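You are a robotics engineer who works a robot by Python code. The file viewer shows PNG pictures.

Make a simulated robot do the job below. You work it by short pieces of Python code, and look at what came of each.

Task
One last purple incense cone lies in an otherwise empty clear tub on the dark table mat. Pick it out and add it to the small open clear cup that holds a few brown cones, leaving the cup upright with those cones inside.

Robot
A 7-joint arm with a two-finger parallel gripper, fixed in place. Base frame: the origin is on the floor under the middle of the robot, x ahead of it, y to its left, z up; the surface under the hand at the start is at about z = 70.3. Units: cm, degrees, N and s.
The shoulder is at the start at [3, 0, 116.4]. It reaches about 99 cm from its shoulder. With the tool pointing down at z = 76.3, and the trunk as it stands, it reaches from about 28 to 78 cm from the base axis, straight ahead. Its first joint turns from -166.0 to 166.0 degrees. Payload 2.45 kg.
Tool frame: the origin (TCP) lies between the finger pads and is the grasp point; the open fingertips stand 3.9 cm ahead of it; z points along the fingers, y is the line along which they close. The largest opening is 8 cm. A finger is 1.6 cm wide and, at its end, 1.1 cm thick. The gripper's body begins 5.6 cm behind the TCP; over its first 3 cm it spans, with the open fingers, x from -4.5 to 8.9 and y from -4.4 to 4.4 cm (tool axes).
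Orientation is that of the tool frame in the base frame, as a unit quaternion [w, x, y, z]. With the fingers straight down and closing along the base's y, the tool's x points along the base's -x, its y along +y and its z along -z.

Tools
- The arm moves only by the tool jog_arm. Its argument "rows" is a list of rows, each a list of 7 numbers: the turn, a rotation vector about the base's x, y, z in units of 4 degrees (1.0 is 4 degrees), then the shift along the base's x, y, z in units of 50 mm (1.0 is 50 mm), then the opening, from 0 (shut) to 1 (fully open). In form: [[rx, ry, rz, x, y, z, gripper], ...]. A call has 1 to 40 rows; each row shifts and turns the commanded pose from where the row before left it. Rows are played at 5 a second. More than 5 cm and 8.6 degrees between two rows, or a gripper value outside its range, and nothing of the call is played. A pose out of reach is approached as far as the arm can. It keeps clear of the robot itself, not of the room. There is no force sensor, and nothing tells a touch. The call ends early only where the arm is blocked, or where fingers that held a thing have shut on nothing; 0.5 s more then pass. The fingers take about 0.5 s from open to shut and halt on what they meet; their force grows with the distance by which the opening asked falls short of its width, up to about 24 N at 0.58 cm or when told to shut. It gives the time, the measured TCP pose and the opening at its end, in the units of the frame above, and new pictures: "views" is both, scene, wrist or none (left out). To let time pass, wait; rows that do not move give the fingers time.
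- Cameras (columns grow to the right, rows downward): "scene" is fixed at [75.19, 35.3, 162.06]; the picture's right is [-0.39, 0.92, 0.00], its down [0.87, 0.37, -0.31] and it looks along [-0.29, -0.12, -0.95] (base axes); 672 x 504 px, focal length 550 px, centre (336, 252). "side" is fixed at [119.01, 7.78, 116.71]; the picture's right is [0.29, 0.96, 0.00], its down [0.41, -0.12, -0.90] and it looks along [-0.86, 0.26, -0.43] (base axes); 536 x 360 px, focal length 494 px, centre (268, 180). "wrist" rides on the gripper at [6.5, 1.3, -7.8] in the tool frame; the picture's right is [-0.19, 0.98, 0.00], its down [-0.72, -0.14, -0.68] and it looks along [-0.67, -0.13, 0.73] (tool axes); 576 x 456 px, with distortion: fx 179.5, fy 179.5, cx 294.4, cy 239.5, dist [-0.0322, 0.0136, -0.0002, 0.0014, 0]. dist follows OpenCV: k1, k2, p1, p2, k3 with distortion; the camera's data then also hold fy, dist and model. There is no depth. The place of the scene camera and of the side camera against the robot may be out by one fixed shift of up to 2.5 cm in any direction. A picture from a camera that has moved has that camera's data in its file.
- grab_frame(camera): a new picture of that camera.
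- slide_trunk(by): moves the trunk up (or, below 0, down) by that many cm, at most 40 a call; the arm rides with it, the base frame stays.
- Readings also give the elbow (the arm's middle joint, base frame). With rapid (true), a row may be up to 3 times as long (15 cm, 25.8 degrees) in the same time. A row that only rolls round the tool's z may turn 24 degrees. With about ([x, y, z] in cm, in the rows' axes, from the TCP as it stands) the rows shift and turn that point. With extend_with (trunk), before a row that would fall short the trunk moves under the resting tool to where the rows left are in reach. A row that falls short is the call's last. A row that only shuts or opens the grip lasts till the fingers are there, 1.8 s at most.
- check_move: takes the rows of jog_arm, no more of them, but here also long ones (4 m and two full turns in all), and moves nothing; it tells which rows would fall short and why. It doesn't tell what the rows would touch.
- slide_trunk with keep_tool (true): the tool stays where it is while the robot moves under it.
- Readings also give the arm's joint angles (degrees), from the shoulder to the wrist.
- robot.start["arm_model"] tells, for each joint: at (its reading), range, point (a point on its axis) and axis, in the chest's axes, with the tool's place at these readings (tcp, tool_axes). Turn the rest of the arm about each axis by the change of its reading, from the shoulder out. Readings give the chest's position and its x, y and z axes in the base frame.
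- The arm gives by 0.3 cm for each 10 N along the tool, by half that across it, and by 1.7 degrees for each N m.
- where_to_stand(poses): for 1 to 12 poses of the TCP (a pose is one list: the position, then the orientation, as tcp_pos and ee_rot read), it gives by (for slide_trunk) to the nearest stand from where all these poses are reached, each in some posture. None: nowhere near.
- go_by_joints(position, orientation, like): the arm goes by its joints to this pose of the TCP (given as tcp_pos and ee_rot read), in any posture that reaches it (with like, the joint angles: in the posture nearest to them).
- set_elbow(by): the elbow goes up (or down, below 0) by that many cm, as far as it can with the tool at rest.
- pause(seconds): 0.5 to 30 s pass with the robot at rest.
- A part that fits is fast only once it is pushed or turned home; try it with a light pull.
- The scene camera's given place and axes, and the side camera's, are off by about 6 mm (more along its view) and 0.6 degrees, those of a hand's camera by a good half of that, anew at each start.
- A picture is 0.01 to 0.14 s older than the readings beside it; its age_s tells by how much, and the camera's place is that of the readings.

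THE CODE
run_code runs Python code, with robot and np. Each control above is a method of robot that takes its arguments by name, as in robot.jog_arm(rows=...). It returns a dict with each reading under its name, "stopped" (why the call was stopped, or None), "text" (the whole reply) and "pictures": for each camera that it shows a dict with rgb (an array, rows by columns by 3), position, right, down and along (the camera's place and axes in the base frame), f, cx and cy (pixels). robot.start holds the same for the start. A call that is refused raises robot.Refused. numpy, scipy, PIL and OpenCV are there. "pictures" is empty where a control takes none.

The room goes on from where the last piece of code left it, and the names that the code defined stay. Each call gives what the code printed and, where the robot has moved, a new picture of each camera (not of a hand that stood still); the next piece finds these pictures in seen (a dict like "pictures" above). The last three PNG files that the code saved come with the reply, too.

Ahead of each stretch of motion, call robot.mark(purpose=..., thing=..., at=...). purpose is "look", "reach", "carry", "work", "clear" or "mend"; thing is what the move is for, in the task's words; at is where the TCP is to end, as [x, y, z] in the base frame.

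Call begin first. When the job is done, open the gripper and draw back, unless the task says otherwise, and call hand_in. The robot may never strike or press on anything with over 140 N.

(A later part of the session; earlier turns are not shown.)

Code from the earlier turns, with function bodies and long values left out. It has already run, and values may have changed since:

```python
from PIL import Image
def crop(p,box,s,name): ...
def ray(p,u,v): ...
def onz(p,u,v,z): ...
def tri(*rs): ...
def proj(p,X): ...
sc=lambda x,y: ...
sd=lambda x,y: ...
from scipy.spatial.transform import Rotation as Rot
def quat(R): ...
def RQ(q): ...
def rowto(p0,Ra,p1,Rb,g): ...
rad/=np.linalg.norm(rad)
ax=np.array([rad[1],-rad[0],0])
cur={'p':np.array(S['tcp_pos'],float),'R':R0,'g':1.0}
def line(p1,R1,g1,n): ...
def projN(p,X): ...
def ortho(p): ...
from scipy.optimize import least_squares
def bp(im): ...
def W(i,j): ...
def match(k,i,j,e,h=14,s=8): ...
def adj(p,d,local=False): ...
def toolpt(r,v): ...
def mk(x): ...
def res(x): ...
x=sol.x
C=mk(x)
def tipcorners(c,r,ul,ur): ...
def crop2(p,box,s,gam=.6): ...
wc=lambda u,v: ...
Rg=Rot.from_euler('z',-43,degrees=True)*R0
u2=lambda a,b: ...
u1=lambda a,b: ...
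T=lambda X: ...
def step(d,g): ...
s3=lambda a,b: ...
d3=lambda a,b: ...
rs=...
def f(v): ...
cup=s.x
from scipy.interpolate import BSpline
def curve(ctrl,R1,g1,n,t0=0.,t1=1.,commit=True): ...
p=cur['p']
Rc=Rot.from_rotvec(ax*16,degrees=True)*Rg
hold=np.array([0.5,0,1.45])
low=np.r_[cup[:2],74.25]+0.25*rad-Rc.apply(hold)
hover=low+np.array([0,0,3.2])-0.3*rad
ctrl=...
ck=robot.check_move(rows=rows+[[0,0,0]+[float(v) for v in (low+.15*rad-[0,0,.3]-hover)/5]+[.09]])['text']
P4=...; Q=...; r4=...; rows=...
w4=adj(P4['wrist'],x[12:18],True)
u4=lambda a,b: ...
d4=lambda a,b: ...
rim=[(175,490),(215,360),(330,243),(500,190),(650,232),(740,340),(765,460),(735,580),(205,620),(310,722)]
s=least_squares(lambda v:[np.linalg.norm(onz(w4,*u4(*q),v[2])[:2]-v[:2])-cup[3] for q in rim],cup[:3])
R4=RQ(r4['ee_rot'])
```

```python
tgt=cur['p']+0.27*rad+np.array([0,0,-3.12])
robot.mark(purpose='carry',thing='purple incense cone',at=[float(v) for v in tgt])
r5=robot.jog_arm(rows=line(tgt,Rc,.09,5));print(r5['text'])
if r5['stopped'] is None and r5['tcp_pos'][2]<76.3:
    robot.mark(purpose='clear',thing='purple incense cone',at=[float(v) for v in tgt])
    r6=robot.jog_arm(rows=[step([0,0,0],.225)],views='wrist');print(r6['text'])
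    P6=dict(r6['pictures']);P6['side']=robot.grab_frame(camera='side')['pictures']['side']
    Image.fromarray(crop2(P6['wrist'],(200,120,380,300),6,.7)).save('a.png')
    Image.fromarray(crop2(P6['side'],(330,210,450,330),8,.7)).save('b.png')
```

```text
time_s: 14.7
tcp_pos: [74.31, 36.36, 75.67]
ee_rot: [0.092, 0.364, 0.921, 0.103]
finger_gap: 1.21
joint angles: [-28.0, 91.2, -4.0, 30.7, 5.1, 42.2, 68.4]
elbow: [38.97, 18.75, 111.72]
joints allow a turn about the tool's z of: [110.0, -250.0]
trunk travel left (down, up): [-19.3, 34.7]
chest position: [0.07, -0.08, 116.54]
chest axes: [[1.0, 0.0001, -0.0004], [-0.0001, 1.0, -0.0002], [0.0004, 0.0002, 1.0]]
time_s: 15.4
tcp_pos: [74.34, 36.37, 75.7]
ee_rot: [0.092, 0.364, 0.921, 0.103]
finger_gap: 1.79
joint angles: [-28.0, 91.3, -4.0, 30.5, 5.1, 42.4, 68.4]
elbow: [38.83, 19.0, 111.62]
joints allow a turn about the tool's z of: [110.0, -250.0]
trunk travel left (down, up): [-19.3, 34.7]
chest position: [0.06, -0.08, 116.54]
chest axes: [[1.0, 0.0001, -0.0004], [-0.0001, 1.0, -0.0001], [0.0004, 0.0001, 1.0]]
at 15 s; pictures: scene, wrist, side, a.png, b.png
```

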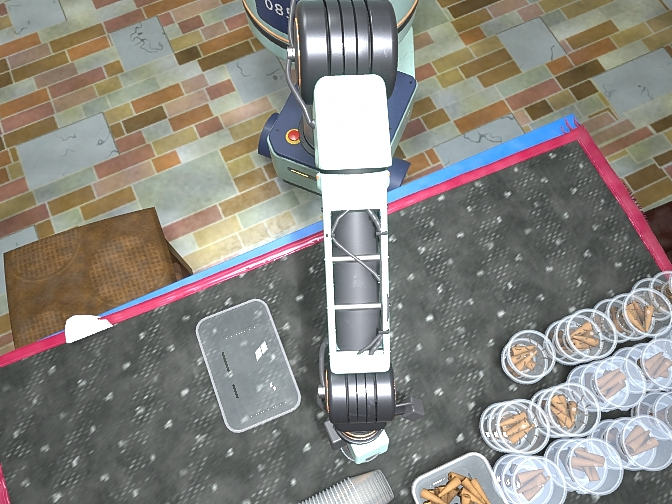

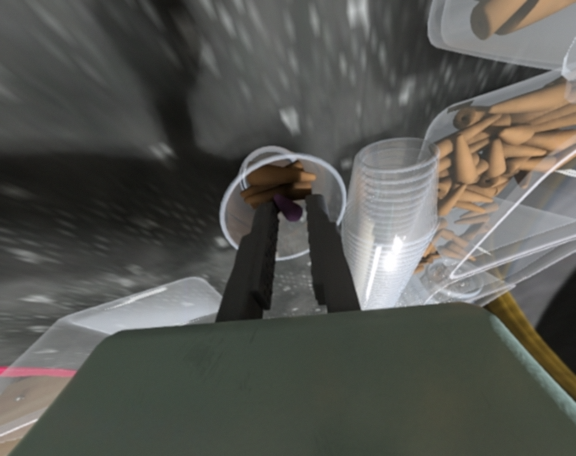

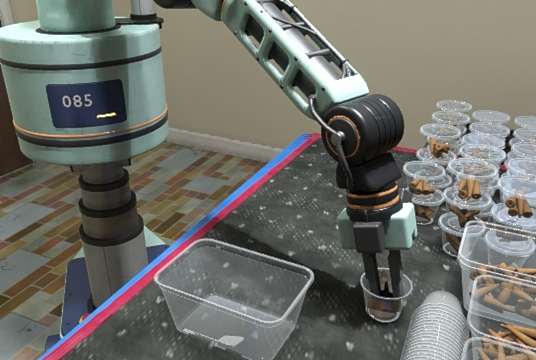

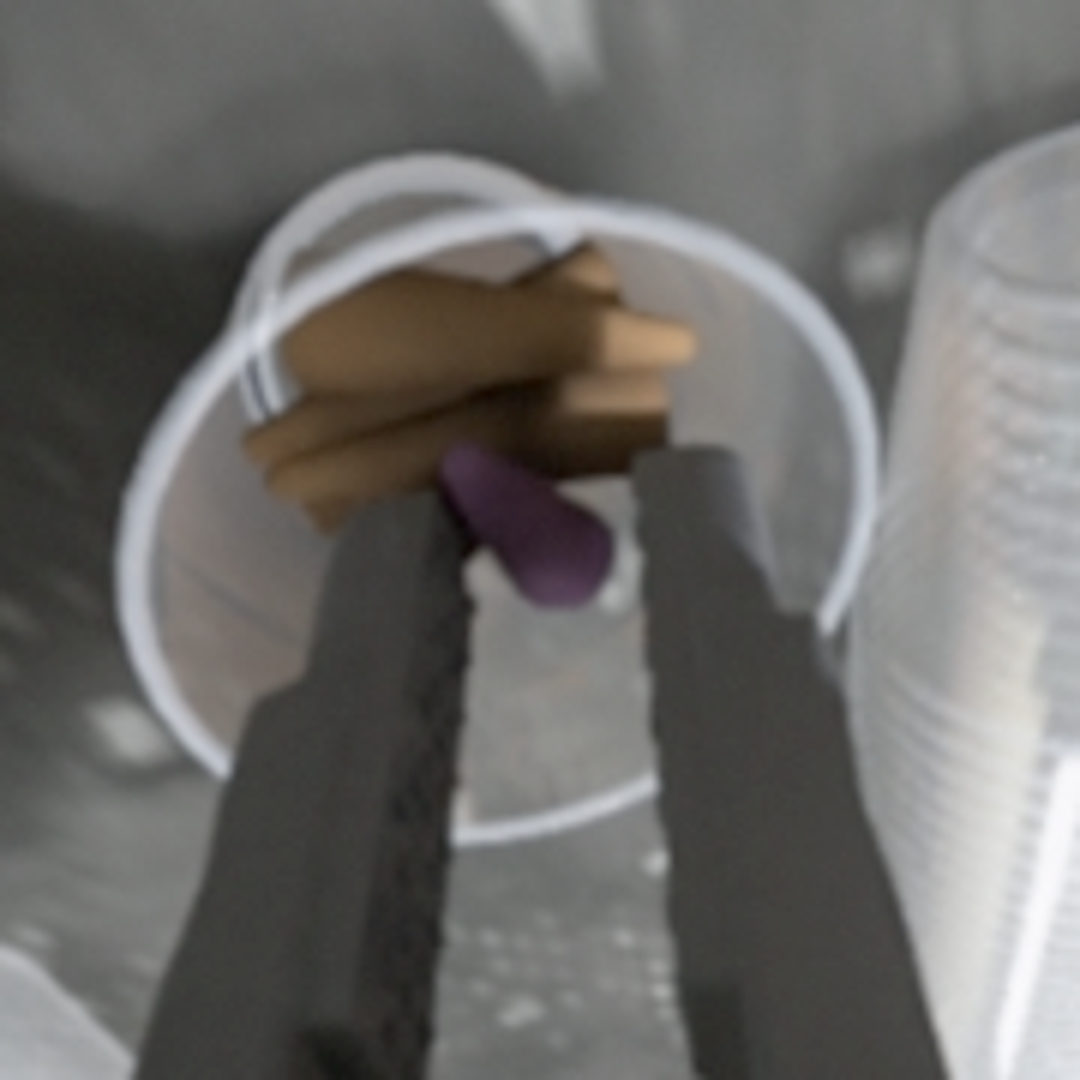

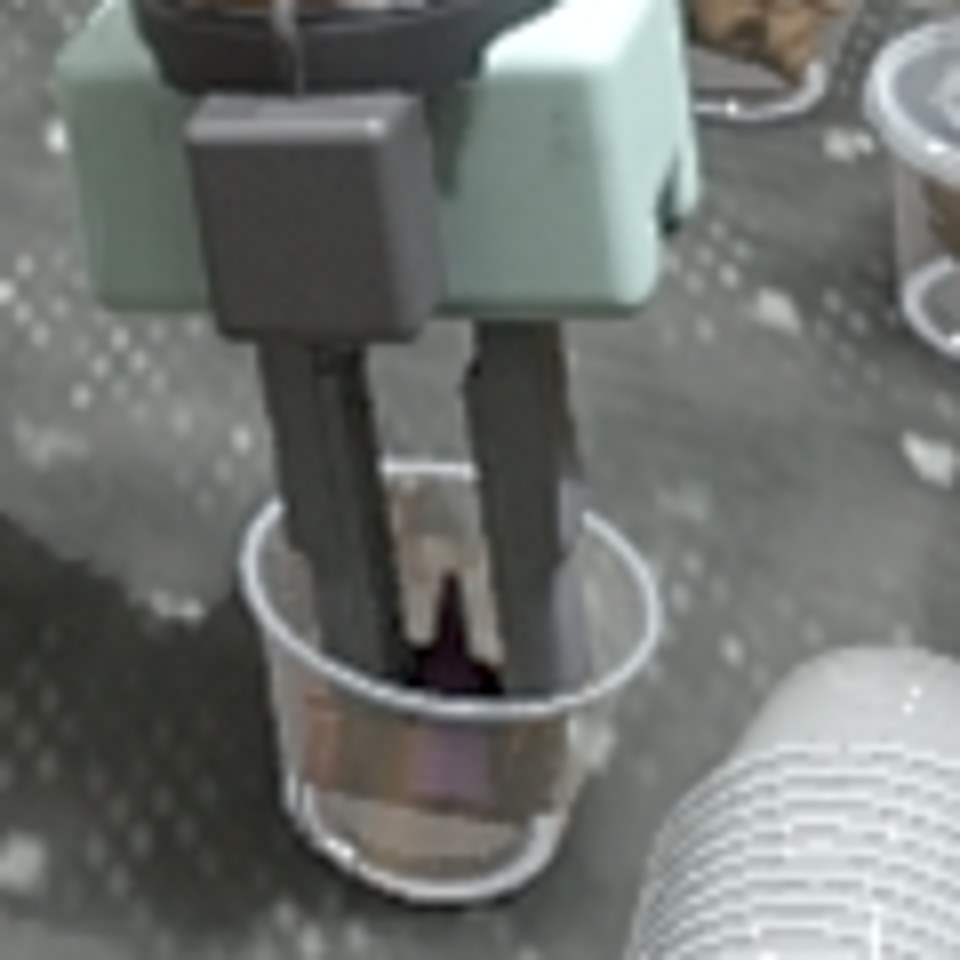

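```python
p=cur['p'];zt=Rc.apply([0,0,1])
end=p-zt*14-rad*4
robot.mark(purpose='clear',thing='small open clear cup',at=[float(v) for v in end])
rows,Q=curve([p-zt*6,p-zt*11,end],Rc,.225,10)
for i,r in enumerate(rows): r[6]=float(np.interp(Q[i+1][2]-p[2],[5,12.5],[.225,1]))
cur['g']=1.
r7=robot.jog_arm(rows=rows,views='both');print(r7['text'])
P7=dict(r7['pictures']);P7['side']=robot.grab_frame(camera='side')['pictures']['side']
Image.fromarray(np.hstack([crop2(P7['scene'],(330,407,394,471),10,.9),crop2(P7['side'],(354,262,418,326),10,.8)])).save('c.png')
```

```text
time_s: 17.9
tcp_pos: [67.48, 32.7, 89.29]
ee_rot: [0.092, 0.364, 0.921, 0.104]
finger_gap: 8.0
joint angles: [-28.9, 61.0, -3.4, 74.4, 5.8, 28.7, 66.1]
elbow: [35.68, 17.64, 132.96]
joints allow a turn about the tool's z of: [140.0, -280.0]
trunk travel left (down, up): [-19.3, 34.7]
chest position: [0.06, -0.09, 116.54]
chest axes: [[1.0, 0.0001, -0.0003], [-0.0001, 1.0, -0.0001], [0.0003, 0.0001, 1.0]]
at 18 s; pictures: scene, wrist, side, c.png
```

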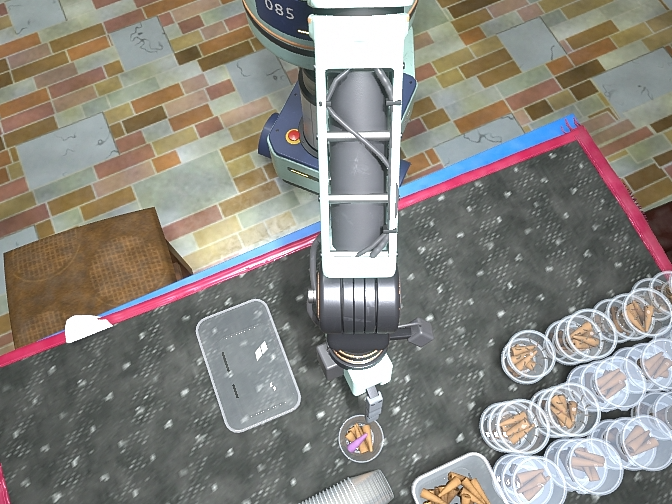

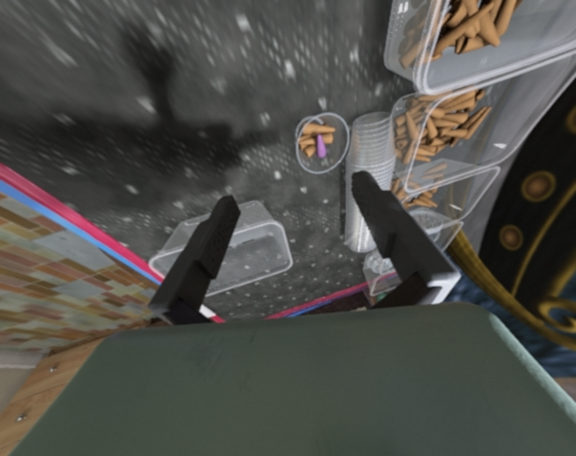

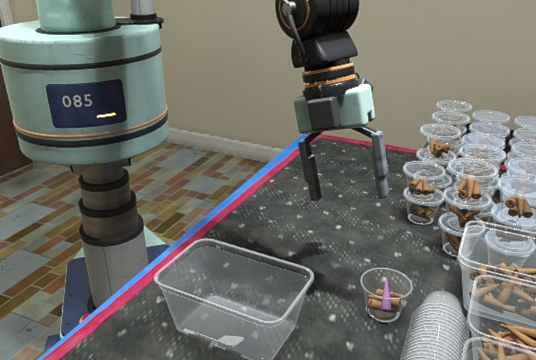

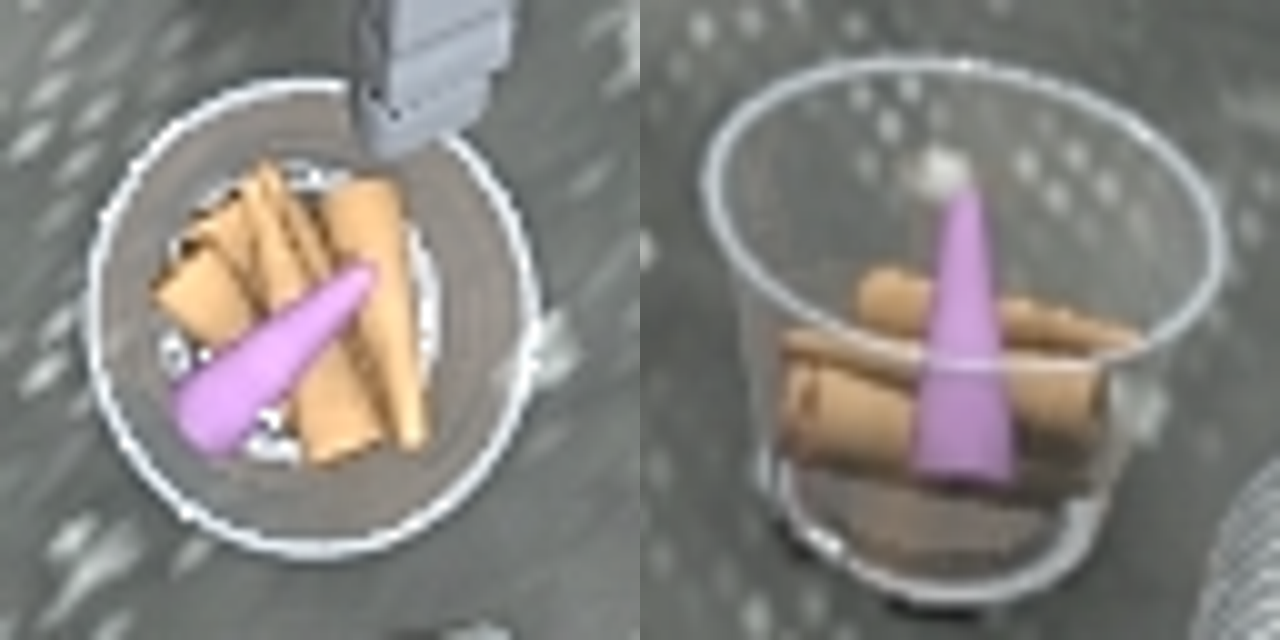

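Request:
hand_in()

```text
Handed in.
```

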